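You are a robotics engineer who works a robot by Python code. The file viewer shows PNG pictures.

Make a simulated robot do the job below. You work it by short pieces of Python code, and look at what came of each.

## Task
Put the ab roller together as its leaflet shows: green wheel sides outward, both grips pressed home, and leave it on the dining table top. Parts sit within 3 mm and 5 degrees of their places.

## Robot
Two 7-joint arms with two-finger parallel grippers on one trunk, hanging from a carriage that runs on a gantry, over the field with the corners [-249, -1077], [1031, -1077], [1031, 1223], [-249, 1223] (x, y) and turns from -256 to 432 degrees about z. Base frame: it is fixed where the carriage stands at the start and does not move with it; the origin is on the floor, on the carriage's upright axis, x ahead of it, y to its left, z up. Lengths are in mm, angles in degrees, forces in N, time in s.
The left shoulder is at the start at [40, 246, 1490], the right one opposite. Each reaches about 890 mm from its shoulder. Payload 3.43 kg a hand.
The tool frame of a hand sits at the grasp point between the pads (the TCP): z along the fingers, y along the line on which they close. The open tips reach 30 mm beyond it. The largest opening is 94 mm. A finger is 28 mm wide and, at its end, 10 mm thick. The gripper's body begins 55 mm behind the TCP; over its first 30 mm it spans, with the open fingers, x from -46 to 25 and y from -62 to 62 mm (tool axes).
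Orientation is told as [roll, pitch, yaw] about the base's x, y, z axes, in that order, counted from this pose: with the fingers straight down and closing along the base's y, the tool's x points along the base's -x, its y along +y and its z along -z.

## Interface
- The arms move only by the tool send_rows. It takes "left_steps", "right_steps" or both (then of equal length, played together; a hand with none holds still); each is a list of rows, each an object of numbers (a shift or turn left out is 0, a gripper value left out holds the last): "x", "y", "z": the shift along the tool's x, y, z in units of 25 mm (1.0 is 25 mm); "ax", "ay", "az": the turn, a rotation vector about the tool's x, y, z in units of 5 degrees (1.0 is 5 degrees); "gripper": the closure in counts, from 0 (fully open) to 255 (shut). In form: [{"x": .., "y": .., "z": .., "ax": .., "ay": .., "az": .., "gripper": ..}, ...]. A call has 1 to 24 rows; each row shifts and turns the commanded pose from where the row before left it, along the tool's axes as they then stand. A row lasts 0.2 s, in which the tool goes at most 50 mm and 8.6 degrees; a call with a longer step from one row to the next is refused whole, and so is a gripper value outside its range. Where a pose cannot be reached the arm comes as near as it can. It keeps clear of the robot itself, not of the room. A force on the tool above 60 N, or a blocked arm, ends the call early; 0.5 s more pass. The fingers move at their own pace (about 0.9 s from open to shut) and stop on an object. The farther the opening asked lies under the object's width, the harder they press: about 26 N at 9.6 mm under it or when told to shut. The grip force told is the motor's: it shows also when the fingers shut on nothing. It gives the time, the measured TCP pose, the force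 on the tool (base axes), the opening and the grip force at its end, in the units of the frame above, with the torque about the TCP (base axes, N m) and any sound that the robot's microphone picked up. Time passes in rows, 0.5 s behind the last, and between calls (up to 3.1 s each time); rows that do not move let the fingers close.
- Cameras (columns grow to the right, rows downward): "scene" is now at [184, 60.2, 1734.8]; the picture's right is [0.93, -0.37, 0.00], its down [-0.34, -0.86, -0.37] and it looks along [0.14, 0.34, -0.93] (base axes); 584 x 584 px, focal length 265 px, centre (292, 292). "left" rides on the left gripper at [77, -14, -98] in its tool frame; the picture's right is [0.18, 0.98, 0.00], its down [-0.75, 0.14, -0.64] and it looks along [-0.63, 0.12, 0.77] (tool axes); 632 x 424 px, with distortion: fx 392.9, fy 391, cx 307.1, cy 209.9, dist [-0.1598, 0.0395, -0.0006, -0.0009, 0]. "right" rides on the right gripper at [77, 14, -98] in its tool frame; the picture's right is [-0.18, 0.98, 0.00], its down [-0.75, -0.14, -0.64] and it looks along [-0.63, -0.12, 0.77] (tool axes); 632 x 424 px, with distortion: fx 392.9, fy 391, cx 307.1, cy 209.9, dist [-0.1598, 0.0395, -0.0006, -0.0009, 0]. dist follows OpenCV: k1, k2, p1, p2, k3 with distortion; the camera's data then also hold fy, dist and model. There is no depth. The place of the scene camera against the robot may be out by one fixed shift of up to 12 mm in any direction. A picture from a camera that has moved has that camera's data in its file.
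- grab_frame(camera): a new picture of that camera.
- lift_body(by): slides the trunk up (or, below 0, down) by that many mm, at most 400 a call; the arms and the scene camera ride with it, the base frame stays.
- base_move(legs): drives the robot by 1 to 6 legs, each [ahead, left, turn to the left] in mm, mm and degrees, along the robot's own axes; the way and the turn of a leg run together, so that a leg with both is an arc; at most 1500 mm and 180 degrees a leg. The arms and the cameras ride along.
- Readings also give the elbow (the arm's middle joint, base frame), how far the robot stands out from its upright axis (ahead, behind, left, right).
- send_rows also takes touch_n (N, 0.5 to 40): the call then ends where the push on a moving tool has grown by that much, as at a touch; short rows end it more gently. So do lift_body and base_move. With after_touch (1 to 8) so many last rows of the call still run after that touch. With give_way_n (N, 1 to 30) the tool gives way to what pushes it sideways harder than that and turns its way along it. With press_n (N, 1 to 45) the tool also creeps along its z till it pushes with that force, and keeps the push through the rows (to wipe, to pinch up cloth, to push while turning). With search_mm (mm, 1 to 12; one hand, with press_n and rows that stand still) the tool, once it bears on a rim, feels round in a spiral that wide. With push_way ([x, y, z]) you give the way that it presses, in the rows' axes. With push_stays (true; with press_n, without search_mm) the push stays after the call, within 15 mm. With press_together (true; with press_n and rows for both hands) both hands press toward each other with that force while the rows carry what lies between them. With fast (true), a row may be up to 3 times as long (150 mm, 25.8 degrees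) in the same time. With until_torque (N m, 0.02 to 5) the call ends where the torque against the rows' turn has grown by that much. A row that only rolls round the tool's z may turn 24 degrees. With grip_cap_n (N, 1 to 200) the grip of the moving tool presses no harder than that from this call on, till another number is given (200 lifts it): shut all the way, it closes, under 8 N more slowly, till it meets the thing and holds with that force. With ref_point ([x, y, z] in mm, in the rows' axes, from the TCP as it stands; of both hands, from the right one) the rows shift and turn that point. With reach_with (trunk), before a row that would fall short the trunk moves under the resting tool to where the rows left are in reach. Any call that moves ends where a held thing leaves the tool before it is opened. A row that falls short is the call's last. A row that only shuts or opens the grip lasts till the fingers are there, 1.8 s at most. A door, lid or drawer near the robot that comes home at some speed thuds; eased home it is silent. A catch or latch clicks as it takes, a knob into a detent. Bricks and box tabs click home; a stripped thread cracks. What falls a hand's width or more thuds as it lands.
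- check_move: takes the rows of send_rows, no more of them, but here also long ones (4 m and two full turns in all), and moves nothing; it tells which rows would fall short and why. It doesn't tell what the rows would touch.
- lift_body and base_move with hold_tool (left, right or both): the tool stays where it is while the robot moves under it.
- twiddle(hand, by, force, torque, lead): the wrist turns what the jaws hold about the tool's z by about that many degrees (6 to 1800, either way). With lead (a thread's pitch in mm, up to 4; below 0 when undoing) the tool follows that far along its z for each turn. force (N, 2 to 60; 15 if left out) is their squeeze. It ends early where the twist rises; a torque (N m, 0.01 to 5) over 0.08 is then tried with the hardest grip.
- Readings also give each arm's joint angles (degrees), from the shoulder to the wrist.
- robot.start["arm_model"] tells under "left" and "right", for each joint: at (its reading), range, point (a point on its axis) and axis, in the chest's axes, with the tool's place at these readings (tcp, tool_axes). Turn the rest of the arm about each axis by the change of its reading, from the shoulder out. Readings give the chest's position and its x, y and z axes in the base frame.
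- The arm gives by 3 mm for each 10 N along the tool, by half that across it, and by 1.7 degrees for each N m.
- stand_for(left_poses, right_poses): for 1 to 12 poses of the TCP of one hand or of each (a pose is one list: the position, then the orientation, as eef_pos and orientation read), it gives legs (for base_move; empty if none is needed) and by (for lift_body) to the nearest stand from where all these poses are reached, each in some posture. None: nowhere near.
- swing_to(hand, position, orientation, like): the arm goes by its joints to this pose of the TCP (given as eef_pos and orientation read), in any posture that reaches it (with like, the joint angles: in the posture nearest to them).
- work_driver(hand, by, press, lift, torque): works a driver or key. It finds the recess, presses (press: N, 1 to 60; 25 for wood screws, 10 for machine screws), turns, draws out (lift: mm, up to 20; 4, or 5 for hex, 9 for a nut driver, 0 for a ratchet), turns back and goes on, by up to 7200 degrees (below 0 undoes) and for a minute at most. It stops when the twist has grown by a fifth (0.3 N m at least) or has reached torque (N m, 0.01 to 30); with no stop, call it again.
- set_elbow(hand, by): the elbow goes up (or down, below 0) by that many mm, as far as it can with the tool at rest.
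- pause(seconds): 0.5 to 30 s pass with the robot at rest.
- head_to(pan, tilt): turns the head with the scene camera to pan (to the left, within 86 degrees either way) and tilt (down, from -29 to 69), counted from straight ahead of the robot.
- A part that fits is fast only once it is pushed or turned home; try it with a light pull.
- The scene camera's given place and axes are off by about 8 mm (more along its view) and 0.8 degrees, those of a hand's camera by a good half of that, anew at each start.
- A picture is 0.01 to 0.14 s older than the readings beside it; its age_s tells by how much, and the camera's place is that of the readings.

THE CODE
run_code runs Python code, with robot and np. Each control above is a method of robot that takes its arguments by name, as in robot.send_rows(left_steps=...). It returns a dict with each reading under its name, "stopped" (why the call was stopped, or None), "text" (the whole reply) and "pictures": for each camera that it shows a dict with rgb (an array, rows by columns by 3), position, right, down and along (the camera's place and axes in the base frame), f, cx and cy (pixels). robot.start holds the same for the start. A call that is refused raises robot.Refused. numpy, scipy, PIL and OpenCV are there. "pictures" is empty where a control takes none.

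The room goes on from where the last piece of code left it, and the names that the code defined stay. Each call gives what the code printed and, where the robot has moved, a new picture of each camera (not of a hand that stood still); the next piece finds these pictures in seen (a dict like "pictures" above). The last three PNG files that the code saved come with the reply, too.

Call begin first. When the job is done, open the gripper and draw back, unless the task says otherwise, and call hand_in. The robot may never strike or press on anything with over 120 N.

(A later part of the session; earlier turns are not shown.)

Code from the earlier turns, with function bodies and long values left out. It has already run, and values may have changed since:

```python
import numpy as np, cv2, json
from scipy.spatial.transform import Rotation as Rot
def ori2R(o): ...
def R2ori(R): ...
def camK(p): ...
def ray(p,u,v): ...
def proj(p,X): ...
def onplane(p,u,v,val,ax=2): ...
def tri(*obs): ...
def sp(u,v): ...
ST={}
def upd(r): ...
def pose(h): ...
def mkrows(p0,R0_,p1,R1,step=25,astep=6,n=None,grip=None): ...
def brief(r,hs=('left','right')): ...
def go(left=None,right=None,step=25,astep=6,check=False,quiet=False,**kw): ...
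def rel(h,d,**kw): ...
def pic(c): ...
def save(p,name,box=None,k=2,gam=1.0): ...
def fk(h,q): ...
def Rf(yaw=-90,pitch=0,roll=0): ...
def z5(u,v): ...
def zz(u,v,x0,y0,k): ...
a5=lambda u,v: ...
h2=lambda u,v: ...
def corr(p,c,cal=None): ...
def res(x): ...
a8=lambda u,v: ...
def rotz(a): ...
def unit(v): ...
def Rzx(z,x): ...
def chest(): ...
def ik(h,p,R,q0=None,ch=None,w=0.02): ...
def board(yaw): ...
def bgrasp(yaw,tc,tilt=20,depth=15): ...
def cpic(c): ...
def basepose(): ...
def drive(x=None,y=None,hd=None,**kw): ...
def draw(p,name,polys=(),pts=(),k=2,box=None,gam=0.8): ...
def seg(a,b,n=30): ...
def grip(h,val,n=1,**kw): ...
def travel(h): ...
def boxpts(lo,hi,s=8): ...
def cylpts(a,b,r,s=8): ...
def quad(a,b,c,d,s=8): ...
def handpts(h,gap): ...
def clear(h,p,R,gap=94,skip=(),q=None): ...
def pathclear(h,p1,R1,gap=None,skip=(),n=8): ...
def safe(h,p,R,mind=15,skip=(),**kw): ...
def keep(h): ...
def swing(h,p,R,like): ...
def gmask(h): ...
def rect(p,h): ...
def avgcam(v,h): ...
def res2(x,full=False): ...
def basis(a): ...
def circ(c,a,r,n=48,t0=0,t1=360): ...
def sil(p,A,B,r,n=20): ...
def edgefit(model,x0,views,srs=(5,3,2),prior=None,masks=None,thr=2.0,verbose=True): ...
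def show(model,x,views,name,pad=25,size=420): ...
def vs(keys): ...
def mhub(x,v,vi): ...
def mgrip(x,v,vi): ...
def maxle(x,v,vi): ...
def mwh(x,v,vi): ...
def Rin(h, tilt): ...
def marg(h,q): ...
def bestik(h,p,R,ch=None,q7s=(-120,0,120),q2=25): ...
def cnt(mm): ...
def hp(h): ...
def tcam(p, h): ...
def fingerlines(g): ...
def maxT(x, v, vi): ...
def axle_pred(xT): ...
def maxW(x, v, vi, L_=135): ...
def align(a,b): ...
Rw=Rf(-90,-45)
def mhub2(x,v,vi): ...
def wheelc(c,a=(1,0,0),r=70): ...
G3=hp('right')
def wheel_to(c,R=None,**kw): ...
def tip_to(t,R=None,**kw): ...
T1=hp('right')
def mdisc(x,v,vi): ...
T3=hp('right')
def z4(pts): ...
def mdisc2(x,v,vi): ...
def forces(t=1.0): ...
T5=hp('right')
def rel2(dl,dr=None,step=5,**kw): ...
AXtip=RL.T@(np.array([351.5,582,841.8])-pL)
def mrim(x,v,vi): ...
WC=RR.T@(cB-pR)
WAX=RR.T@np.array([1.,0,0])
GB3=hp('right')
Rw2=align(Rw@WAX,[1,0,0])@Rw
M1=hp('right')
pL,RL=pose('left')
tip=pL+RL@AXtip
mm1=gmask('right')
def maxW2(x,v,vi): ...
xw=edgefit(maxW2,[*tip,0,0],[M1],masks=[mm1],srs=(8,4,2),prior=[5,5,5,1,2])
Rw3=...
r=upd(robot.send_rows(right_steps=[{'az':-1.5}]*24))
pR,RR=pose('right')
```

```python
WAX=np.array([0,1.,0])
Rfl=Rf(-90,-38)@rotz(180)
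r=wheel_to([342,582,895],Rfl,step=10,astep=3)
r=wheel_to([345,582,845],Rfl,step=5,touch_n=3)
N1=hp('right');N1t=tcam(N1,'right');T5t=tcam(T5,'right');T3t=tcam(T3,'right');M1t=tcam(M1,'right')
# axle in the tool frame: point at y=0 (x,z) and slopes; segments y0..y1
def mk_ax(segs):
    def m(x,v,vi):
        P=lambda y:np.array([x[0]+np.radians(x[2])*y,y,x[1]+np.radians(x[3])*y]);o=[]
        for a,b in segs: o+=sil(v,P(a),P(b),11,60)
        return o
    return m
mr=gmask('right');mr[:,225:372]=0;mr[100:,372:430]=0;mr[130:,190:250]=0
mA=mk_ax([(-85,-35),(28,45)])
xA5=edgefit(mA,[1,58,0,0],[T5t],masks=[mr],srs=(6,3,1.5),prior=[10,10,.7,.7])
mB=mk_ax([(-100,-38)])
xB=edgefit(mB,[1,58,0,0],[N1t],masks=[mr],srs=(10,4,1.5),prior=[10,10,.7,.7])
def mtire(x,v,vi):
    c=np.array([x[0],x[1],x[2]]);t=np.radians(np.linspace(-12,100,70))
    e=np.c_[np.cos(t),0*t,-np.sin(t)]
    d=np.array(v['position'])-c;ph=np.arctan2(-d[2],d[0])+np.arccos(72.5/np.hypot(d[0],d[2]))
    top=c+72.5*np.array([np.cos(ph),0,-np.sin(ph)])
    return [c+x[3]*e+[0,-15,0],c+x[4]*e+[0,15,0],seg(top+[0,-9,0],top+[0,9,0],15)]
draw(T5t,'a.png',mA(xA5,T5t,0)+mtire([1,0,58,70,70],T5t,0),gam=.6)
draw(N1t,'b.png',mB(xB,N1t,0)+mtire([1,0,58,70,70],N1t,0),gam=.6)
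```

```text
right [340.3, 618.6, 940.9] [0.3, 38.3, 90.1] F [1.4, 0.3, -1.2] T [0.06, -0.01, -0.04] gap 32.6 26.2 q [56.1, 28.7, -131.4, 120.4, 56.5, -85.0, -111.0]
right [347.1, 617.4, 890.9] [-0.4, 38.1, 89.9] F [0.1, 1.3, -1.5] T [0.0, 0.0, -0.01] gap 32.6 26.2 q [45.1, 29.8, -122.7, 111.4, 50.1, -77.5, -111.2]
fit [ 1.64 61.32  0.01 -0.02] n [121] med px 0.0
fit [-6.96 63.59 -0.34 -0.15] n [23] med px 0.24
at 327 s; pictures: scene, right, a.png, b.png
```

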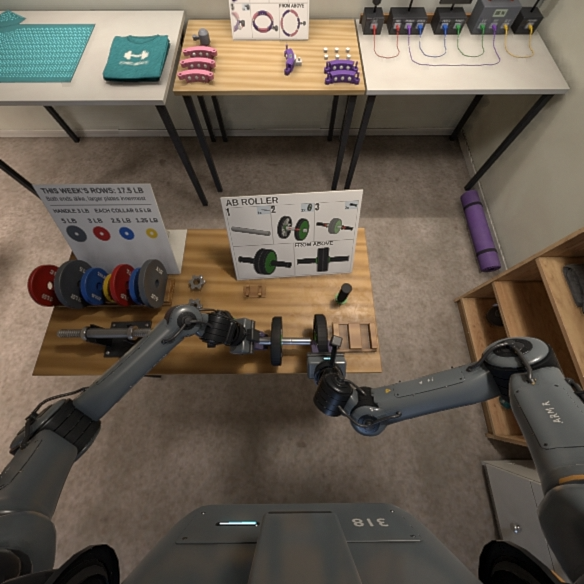

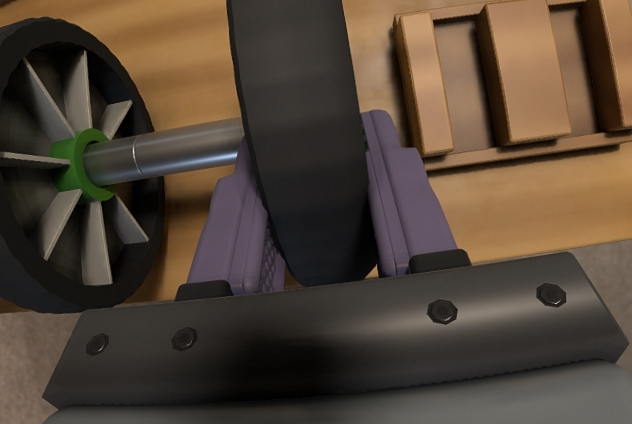

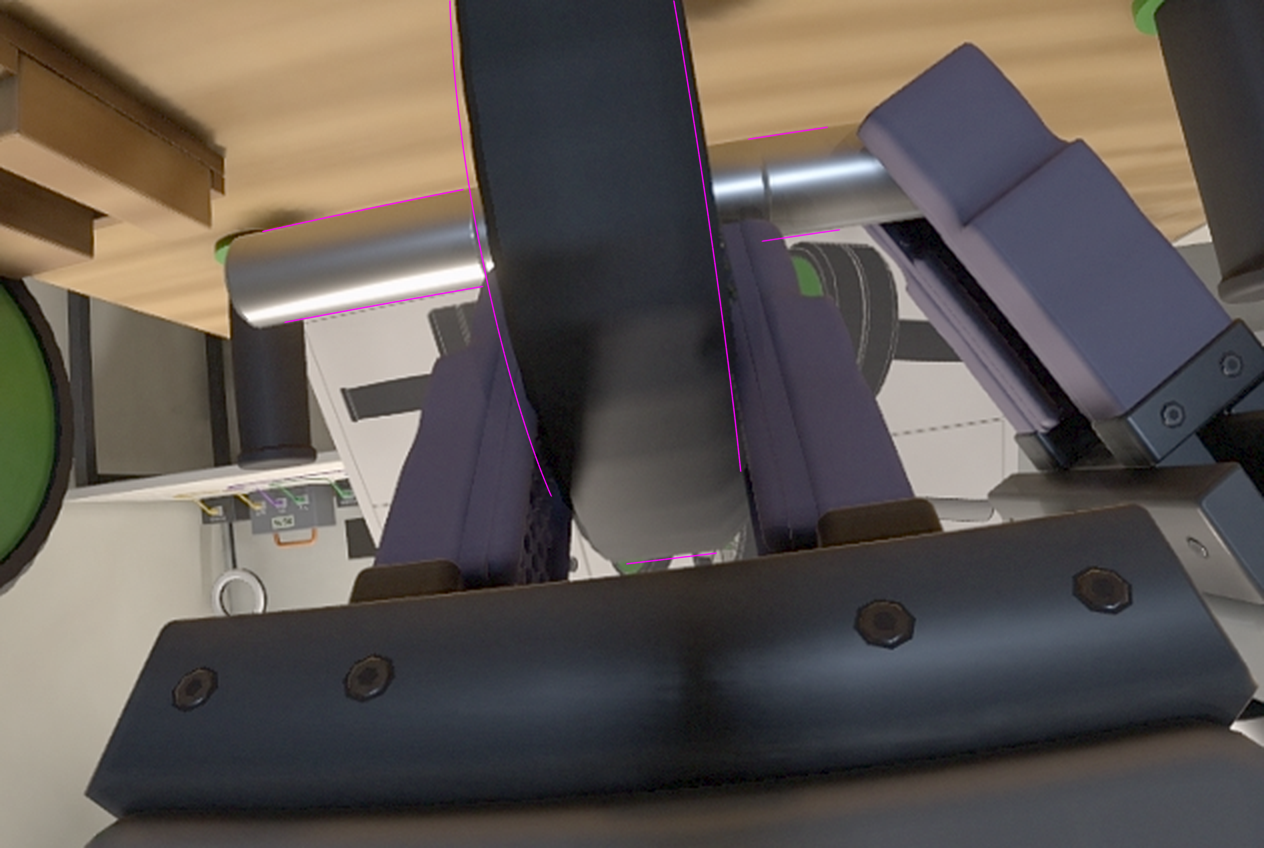

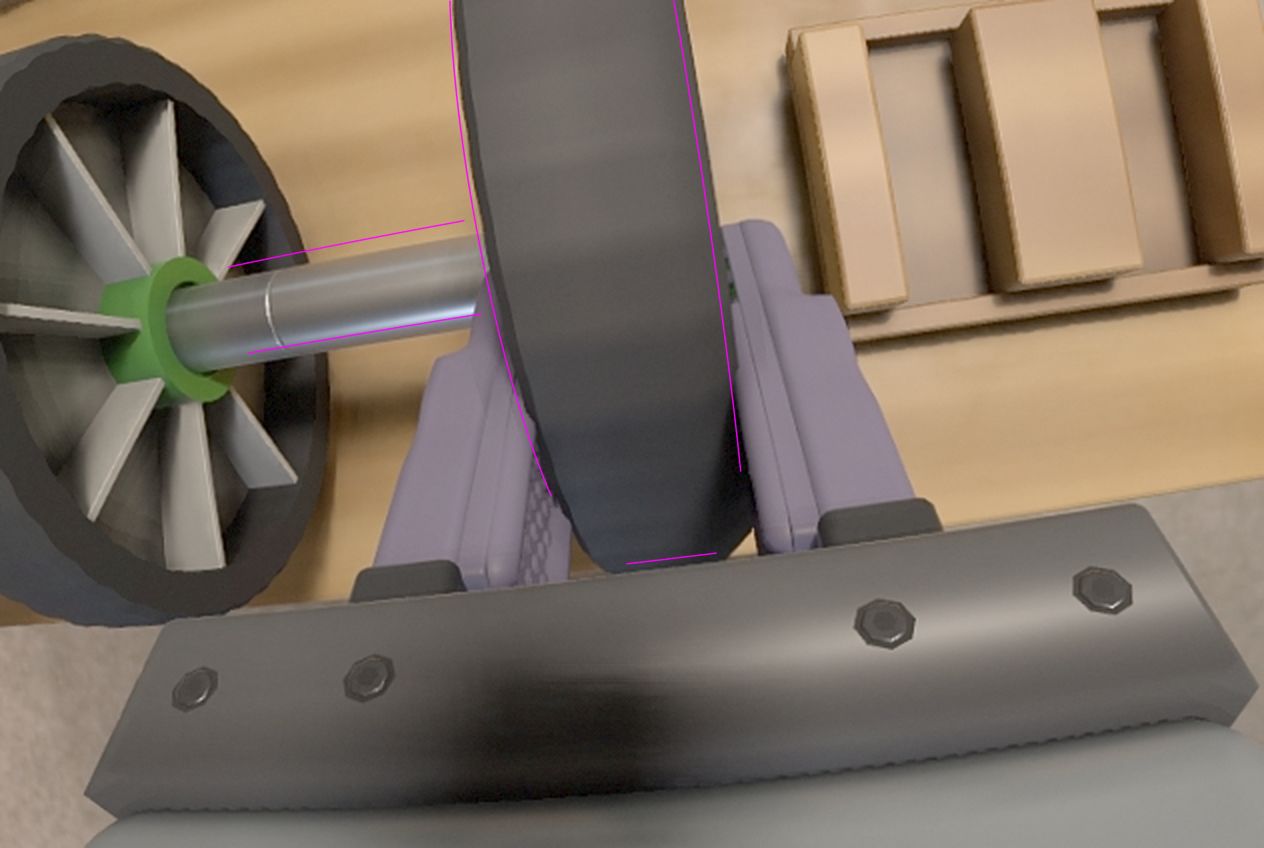

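```python
def mspoke(x,v,vi):  # x: cx,cz at face, yface, slopes, r_in
    a=unit([np.radians(x[3]),1,np.radians(x[4])]);c=np.array([x[0],x[2],x[1]])
    return [circ(c,a,18.5,60),circ(c,a,x[5],120)]+sil(v,c+a*18,c+a*80,11,80)
# calibrate inner tyre radius from the earlier full view
def msp0(x,v,vi): return [circ(x[:3],[1,x[3],x[4]],x[5]),circ(x[:3],[1,x[3],x[4]],x[6],120)]
vv,mm=vs([('r',9),('r',10)])
x_=edgefit(msp0,[177.7,558.8,846.9,0,0,18.5,62],vv,masks=mm,srs=(5,3,1.5),prior=[3,3,3,.02,.02,2,3])
t0=onplane(N1t,*h2(193,328),-120,1);print(t0)
t,d=ray(N1t,*h2(193,328))
for yy in (-115,-120,-125,-130):
    c=onplane(N1t,*h2(193,328),yy,1);uv=proj(N1t,circ(c,[0,1,0],x_[6]))*2;print(c,uv.min(0),uv.max(0))
```

```text
fit [175.41 559.93 847.5    0.    -0.01  18.44  60.9 ] n [118, 83] med px 0.24
[ -12.1  -120.     70.16]
[  -8.83 -115.     63.77] [-7.58 87.82] [311.11 565.68]
[ -12.1  -120.     70.16] [ 2.53 97.55] [307.5  556.23]
[ -15.37 -125.     76.56] [ 11.66 106.53] [304.1 547.5]
[ -18.64 -130.     82.96] [ 19.95 114.56] [300.89 539.39]
at 327 s; pictures: none, as the robot has not moved
```

```python
def fitspoke(Nt,x0):
    return edgefit(mspoke,x0,[Nt],masks=[mr],srs=(4,2.5,1.5),prior=[10,10,10,1.5,1.5,0.05])
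xs=fitspoke(N1t,[-8.5,63.1,-114.5,0,0,60.9]);draw(N1t,'a.png',mspoke(xs,N1t,0),k=4,box=(0,0,300,320),gam=.6)
print('axle at y=-15:',xs[0]+np.radians(xs[3])*(-15-xs[2]),xs[1]+np.radians(xs[4])*(-15-xs[2]))
mt=np.full((424,632),255,np.uint8);mt[100:255]=0
G3t=tcam(G3,'right');GB3t=tcam(GB3,'right');T1t=tcam(T1,'right')
def mt1(x,v,vi): return mtire([x[0],x[1],x[2],70,70],v,vi)
for nm,v in [('A',G3t),('A',T1t),('A',T3t),('B',GB3t),('B',M1t),('B',N1t)]:
    print(nm,end=' ');edgefit(mt1,[1,1,58 if nm=='A' else 56.5],[v],masks=[mt],srs=(3,2,1.5))
```

```text
fit [  -7.69   60.47 -111.62   -1.04   -0.28   60.92] n [170] med px 0.24
axle at y=-15: -9.448210004418307 60.00094978428781
A fit [ 1.38  1.09 58.32] n [42] med px 0.13
A fit [ 1.51  1.09 58.2 ] n [37] med px 0.24
A fit [ 1.53  1.1  58.18] n [37] med px 0.2
B fit [ 0.88  1.15 55.36] n [41] med px 0.19
B fit [ 0.8   1.14 55.33] n [41] med px 0.04
B fit [ 1.18  1.16 55.67] n [42] med px 0.24
at 327 s; pictures: a.png
```

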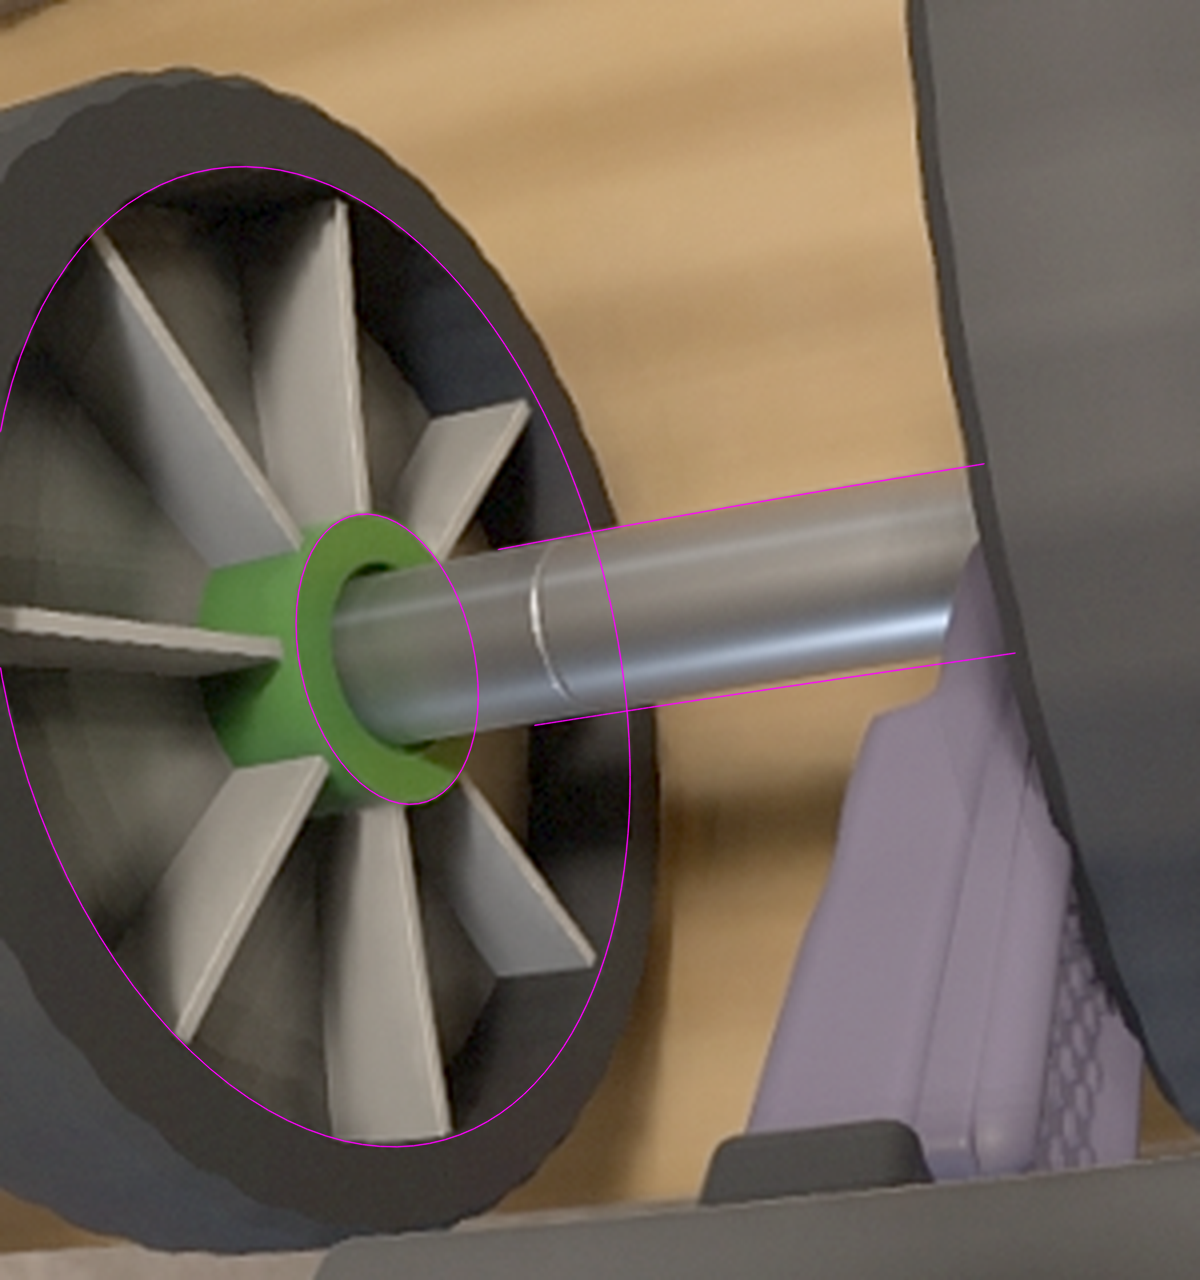

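```python
def relT(h,d,rot=(0,0,0),step=2,**kw):
    d=np.array(d,float);rot=np.array(rot,float);n=max(1,int(np.ceil(max(np.linalg.norm(d)/step,np.linalg.norm(rot)/1.0))))
    row=dict(zip(('x','y','z','ax','ay','az'),map(float,np.r_[d/n/25,rot/n/5])))
    r=upd(robot.send_rows(**{h+'_steps':[row]*n},**kw));brief(r,[h]);return r
rel('left',[0,0,4],step=2)
RR=pose('right')[1];up=RR.T@np.array([0,0,4.])
relT('right',np.array([-11.2,0,3.0])+up,touch_n=3)
N2t=tcam(pic('right'),'right')
xs=fitspoke(N2t,[3.5,57.5,-111.6,-1,-.3,60.9]);draw(N2t,'a.png',mspoke(xs,N2t,0)+mA([1.04,58.5,0,0],N2t,0),k=4,box=(0,0,300,320),gam=.6)
print('axle at y=-15:',xs[0]+np.radians(xs[3])*(-15-xs[2]),xs[1]+np.radians(xs[4])*(-15-xs[2]))
xB=edgefit(mB,[1,58.5,-1,0],[N2t],masks=[mr],srs=(4,2,1.5),prior=[10,10,.7,.7])
S=cpic('scene');save(S,'b.png',(230,305,350,385),10,.7)
```

```text
left [533.2, 581.2, 841.0] [-0.2, -28.8, 179.1] F [0.6, -0.4, -1.8] T [0.0, -0.17, 0.01] gap 25.1 26.4 q [17.1, 33.5, -46.9, 90.2, -60.2, -25.7, 15.5]
right [346.9, 622.4, 883.1] [-0.3, 38.1, 89.9] F [-0.9, 0.0, -1.8] T [0.06, 0.03, -0.03] gap 32.6 26.1 q [45.4, 29.0, -124.7, 110.6, 51.5, -77.2, -110.6]
fit [   3.26   56.51 -112.95   -0.99   -0.36   60.9 ] n [188] med px 0.22
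axle at y=-15: 1.5650067404325887 55.89343163639439
fit [ 0.76 57.21 -1.11 -0.01] n [81] med px 0.21
at 329 s; pictures: scene, right, left, a.png, b.png
```

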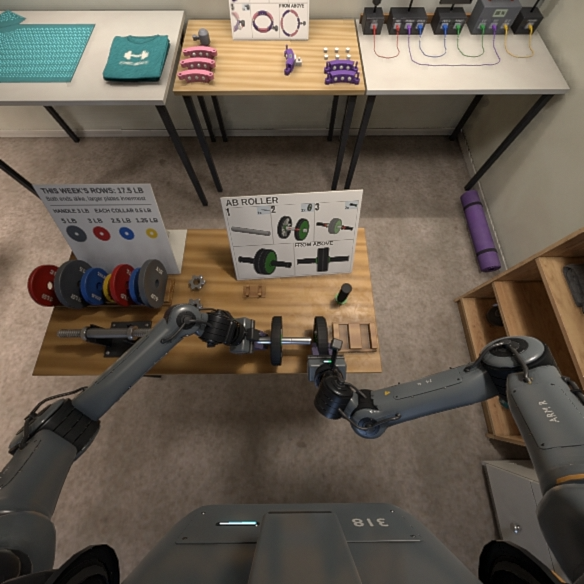

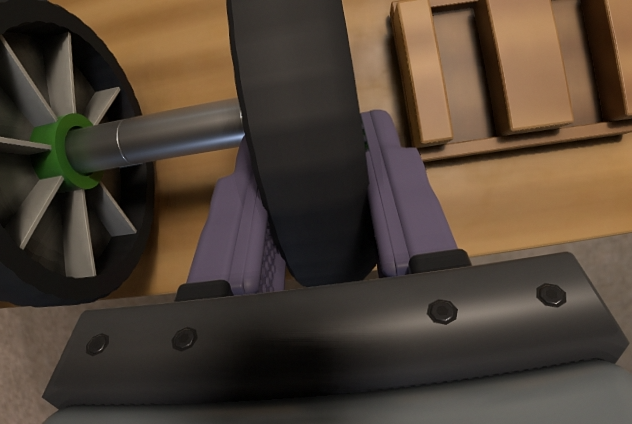

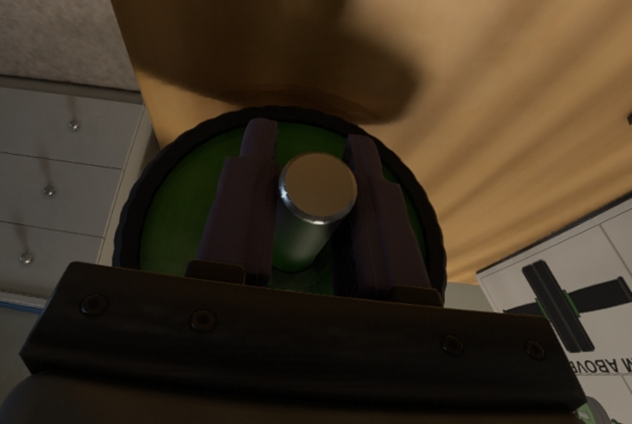

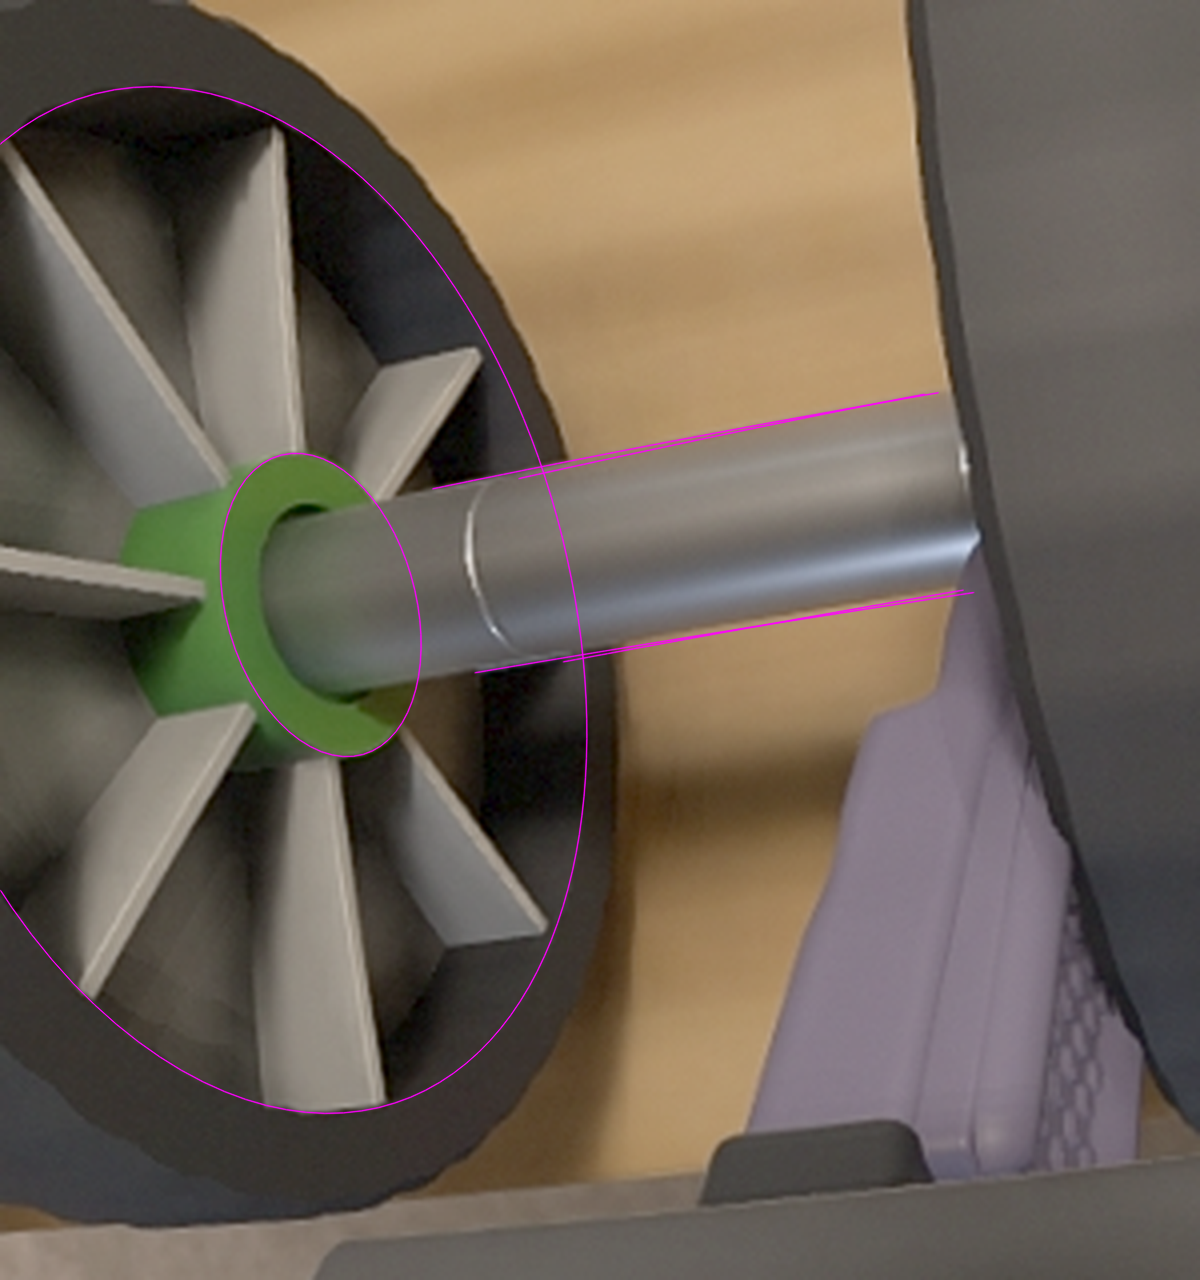

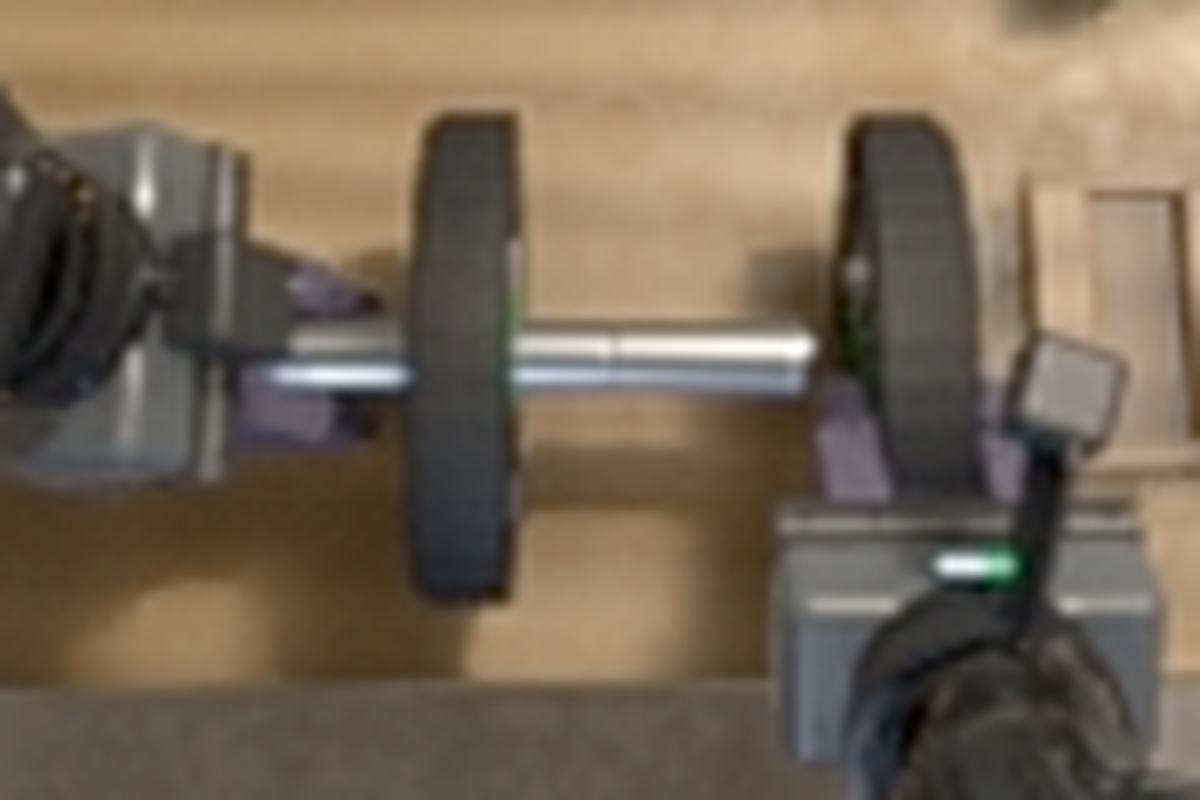

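```python
dv=unit([0.0175,-1,0.004])
relT('right',[-0.3,0,-0.4])
r=relT('right',dv*30,step=1.3,touch_n=3)
forces()
N3t=tcam(pic('right'),'right');save(N3t,'a.png',None,2,.6)
```

```text
right [345.4, 624.2, 884.6] [-0.3, 38.1, 90.0] F [0.6, 0.5, -1.7] T [0.1, 0.02, 0.03] gap 32.6 26.4 q [45.6, 28.8, -125.2, 110.6, 51.8, -77.3, -110.5]
right [364.2, 624.6, 884.5] [-0.4, 38.1, 90.0] F [0.8, -0.5, -3.4] T [0.04, 0.0, 0.02] gap 32.6 25.6 q [45.1, 26.2, -124.2, 109.3, 51.1, -78.9, -110.1]
  !! stopped in row 17 (right hand): the force on the tool changed by as much as was asked; the commanded pose now lies on the row's line, as far along as the tool got ["stopped in row 17 (right hand): the force on the tool changed by as much as was asked; the commanded pose now lies on the row's line, as far along as the tool got"]
   left [535.3, 581.4, 840.1] F [-0.3, -0.6, -2.0] T [-0.03, 0.13, -0.07] gap 25.1
   right [363.1, 622.8, 885.6] F [-0.1, -0.5, -3.8] T [0.13, 0.04, 0.0] gap 32.6
at 335 s; pictures: scene, right, a.png
```

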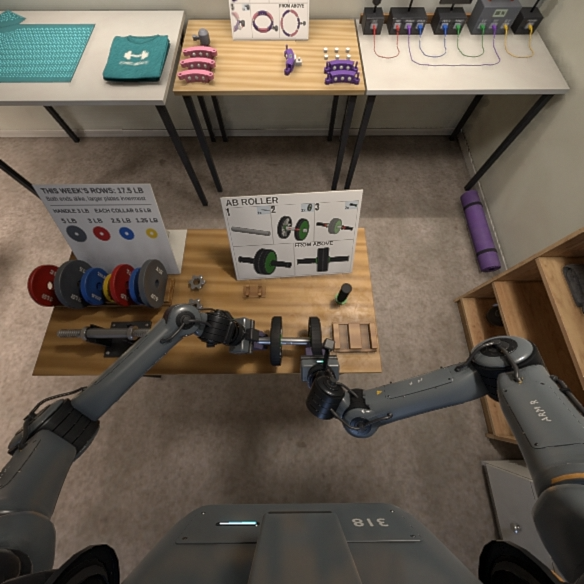

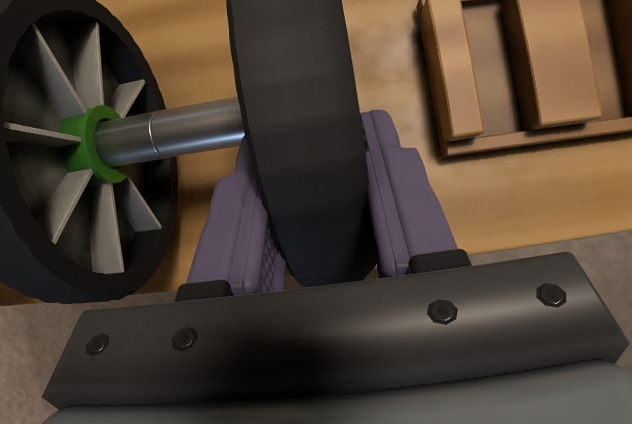

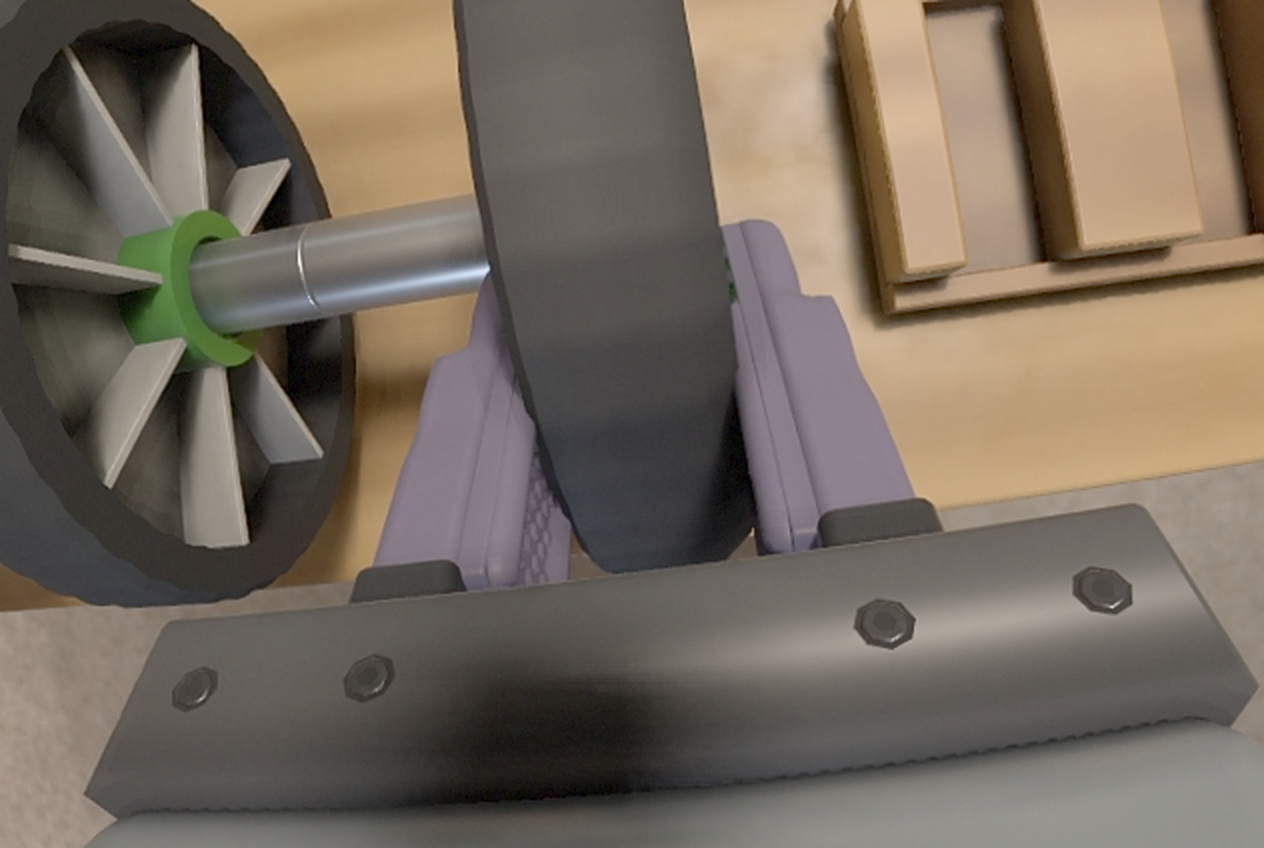

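```python
rel('right',[0,0,-1.3])
forces()
r=relT('right',dv*16,step=1.3,touch_n=3.5)
forces()
N3t=tcam(pic('right'),'right');xs=fitspoke(N3t,[2.5,56.5,-80,-1,-.3,60.9]);draw(N3t,'a.png',mspoke(xs,N3t,0),gam=.6)
```

```text
right [364.5, 624.7, 882.8] [-0.4, 37.9, 89.9] F [-0.1, -0.3, -1.5] T [0.03, 0.01, -0.02] gap 32.6 26.2 q [44.6, 26.5, -123.6, 109.2, 50.7, -78.8, -110.2]
   left [535.2, 581.6, 839.7] F [0.6, 0.4, -2.2] T [0.01, -0.05, -0.11] gap 25.1
   right [364.3, 624.8, 882.4] F [0.9, -0.8, -2.1] T [0.06, -0.01, 0.0] gap 32.6
right [378.9, 624.8, 882.8] [-0.3, 37.9, 90.0] F [-0.1, -0.7, -2.9] T [0.05, 0.01, -0.04] gap 32.6 26.5 q [44.2, 24.1, -123.0, 107.8, 50.2, -80.1, -109.8]
   left [535.1, 581.7, 839.8] F [0.2, 1.5, -2.7] T [0.0, -0.07, -0.15] gap 25.1
   right [378.8, 624.8, 882.8] F [0.4, -0.7, -1.8] T [0.04, -0.01, -0.02] gap 32.6
fit [  2.85  61.12 -84.3   -1.92  -1.34  60.89] n [103] med px 0.2
at 341 s; pictures: scene, right, a.png
```

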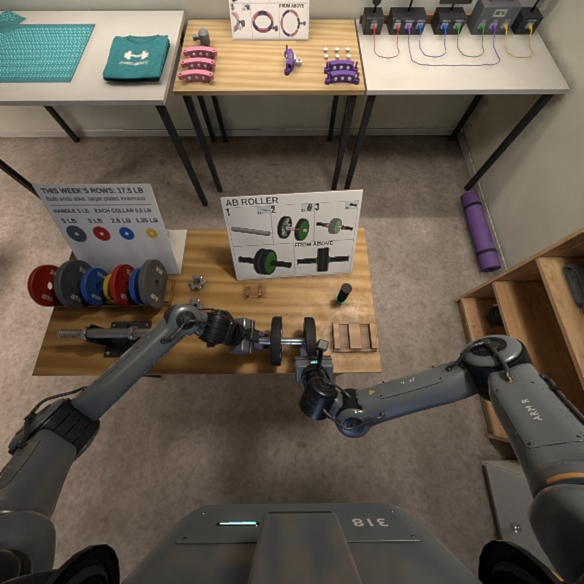

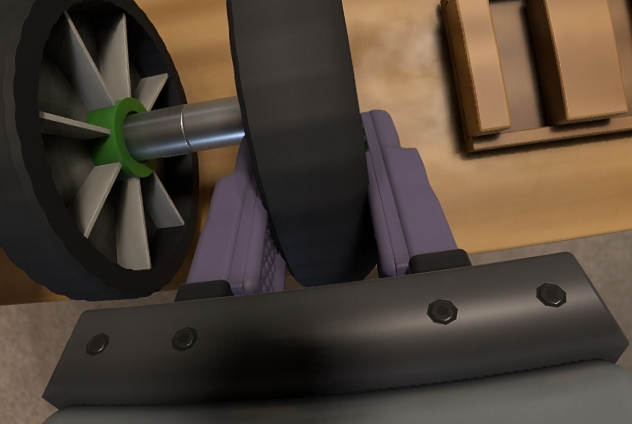

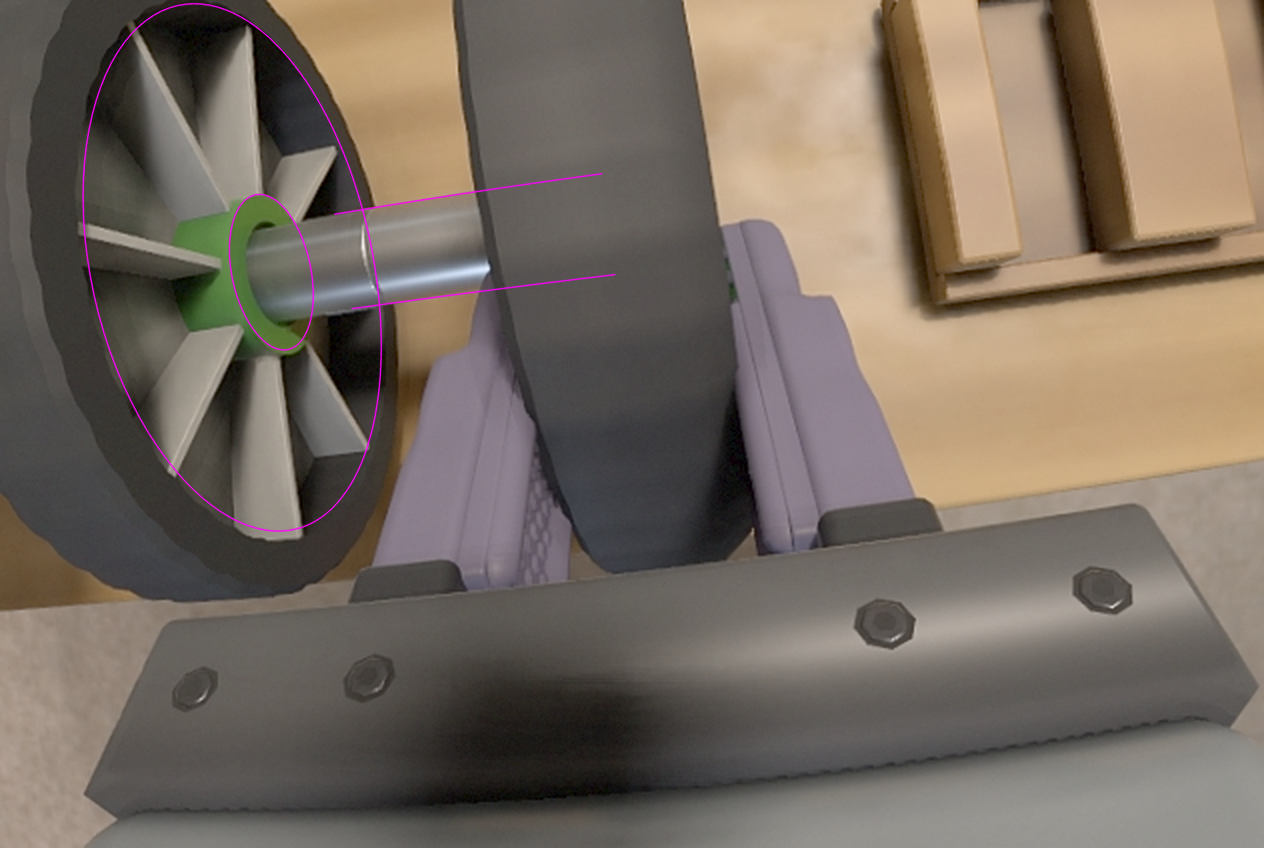

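```python
r=rel('right',[34,-1.2,0],step=2,touch_n=4)
forces()
N4t=tcam(pic('right'),'right');save(N4t,'a.png',None,2,.6)
S=cpic('scene');save(S,'b.png',(230,305,350,385),10,.7)
```

```text
right [413.4, 622.3, 883.2] [-0.4, 37.7, 89.9] F [0.8, 1.0, -2.0] T [0.12, -0.05, 0.0] gap 32.6 25.9 q [42.0, 19.7, -119.1, 104.2, 47.4, -81.9, -109.8]
   left [535.1, 581.3, 839.7] F [-0.7, -1.2, -1.0] T [0.0, -0.09, 0.1] gap 25.1
   right [413.3, 622.6, 883.0] F [0.4, 0.8, -2.6] T [0.12, -0.03, -0.02] gap 32.6
at 346 s; pictures: scene, right, a.png, b.png
```

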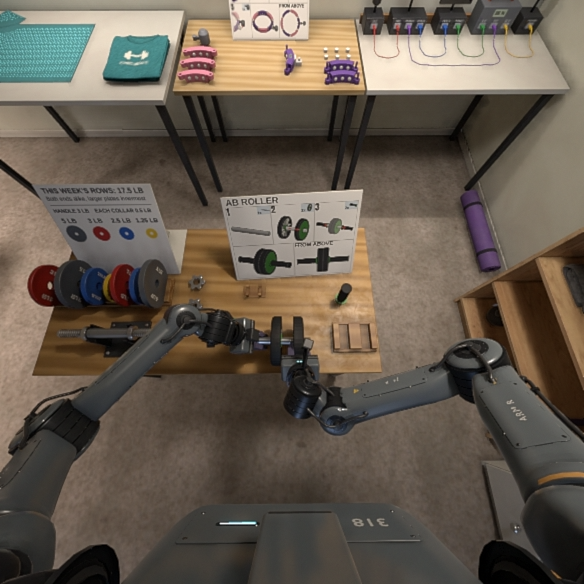

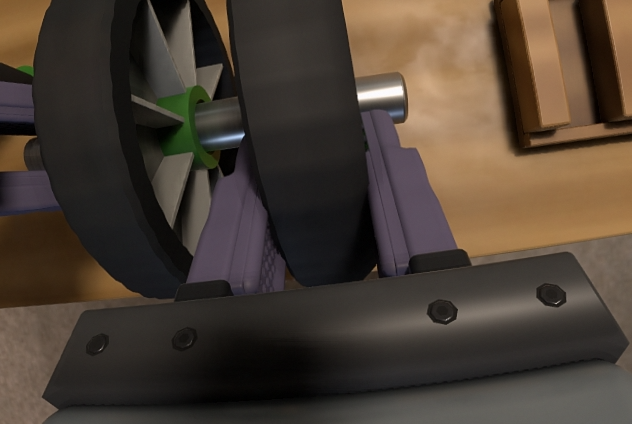

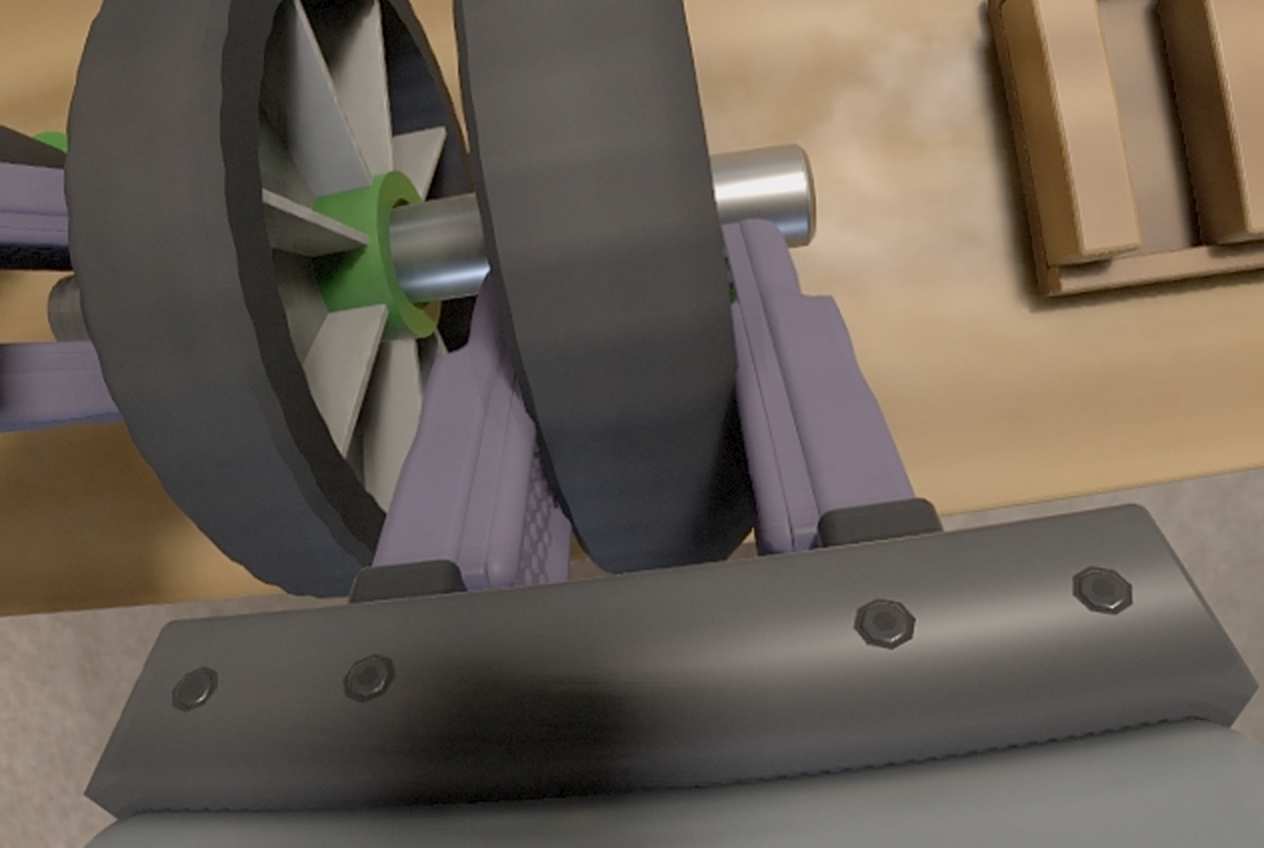

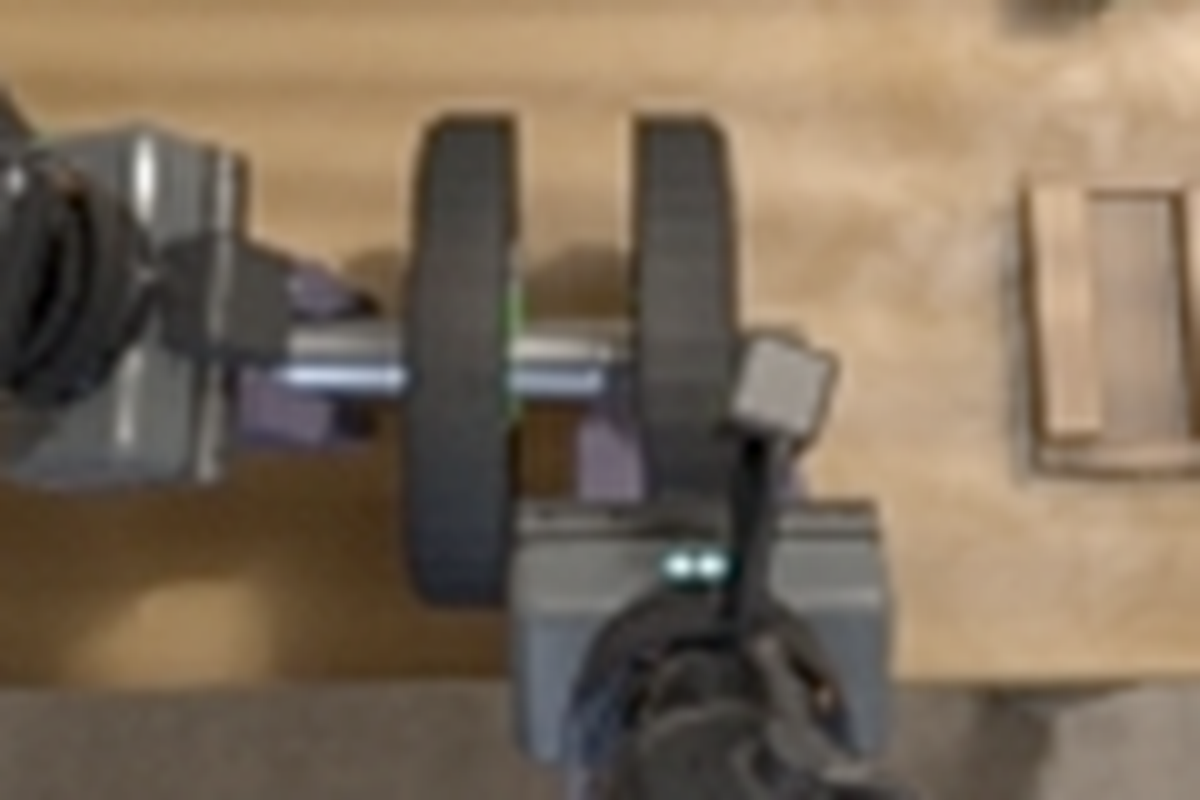

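```python
r=rel('right',[8,0.6,0],step=2,touch_n=4)
r=rel2([0,0,-9],step=0.8,touch_n=2.5)
forces()
grip('right',cnt(41),2)
forces()
```

```text
right [421.8, 620.9, 882.8] [-0.4, 37.9, 89.9] F [-0.7, -0.1, -1.5] T [0.06, 0.02, 0.03] gap 32.6 26.0 q [41.9, 18.4, -119.1, 103.4, 47.2, -82.5, -109.4]
left [534.2, 581.5, 833.6] [-0.1, -28.9, 178.8] F [-0.3, 0.3, 0.2] T [-0.02, 0.01, -0.01] gap 25.1 26.0 q [17.0, 33.1, -47.3, 88.7, -59.4, -25.1, 13.9]
right [422.4, 623.9, 876.9] [-0.4, 38.1, 90.0] F [-0.2, -0.1, 0.8] T [0.01, 0.05, -0.01] gap 32.6 26.2 q [41.1, 18.3, -118.8, 102.2, 46.7, -81.6, -109.1]
  !! stopped in row 10 (right hand): the force on the tool changed by as much as was asked; the commanded pose now lies on the row's line, as far along as the tool got ["stopped in row 10 (right hand): the force on the tool changed by as much as was asked; the commanded pose now lies on the row's line, as far along as the tool got"]
   left [534.3, 581.5, 833.6] F [0.0, 0.5, 0.4] T [0.04, -0.01, -0.03] gap 25.1
   right [422.3, 623.9, 876.9] F [0.0, 0.7, 0.8] T [-0.03, 0.01, -0.02] gap 32.6
right [421.9, 623.9, 876.8] [-0.4, 38.1, 90.0] F [0.3, 1.0, -0.3] T [0.01, 0.01, -0.02] gap 41.5 0.0 q [41.2, 18.3, -118.9, 102.2, 46.7, -81.5, -109.1]
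   left [534.4, 581.5, 833.6] F [0.3, 0.5, 0.1] T [-0.02, 0.02, -0.03] gap 25.1
   right [422.0, 624.0, 876.9] F [-0.3, 0.9, 0.6] T [-0.04, 0.01, 0.0] gap 41.5
at 353 s; pictures: scene, right, left
```

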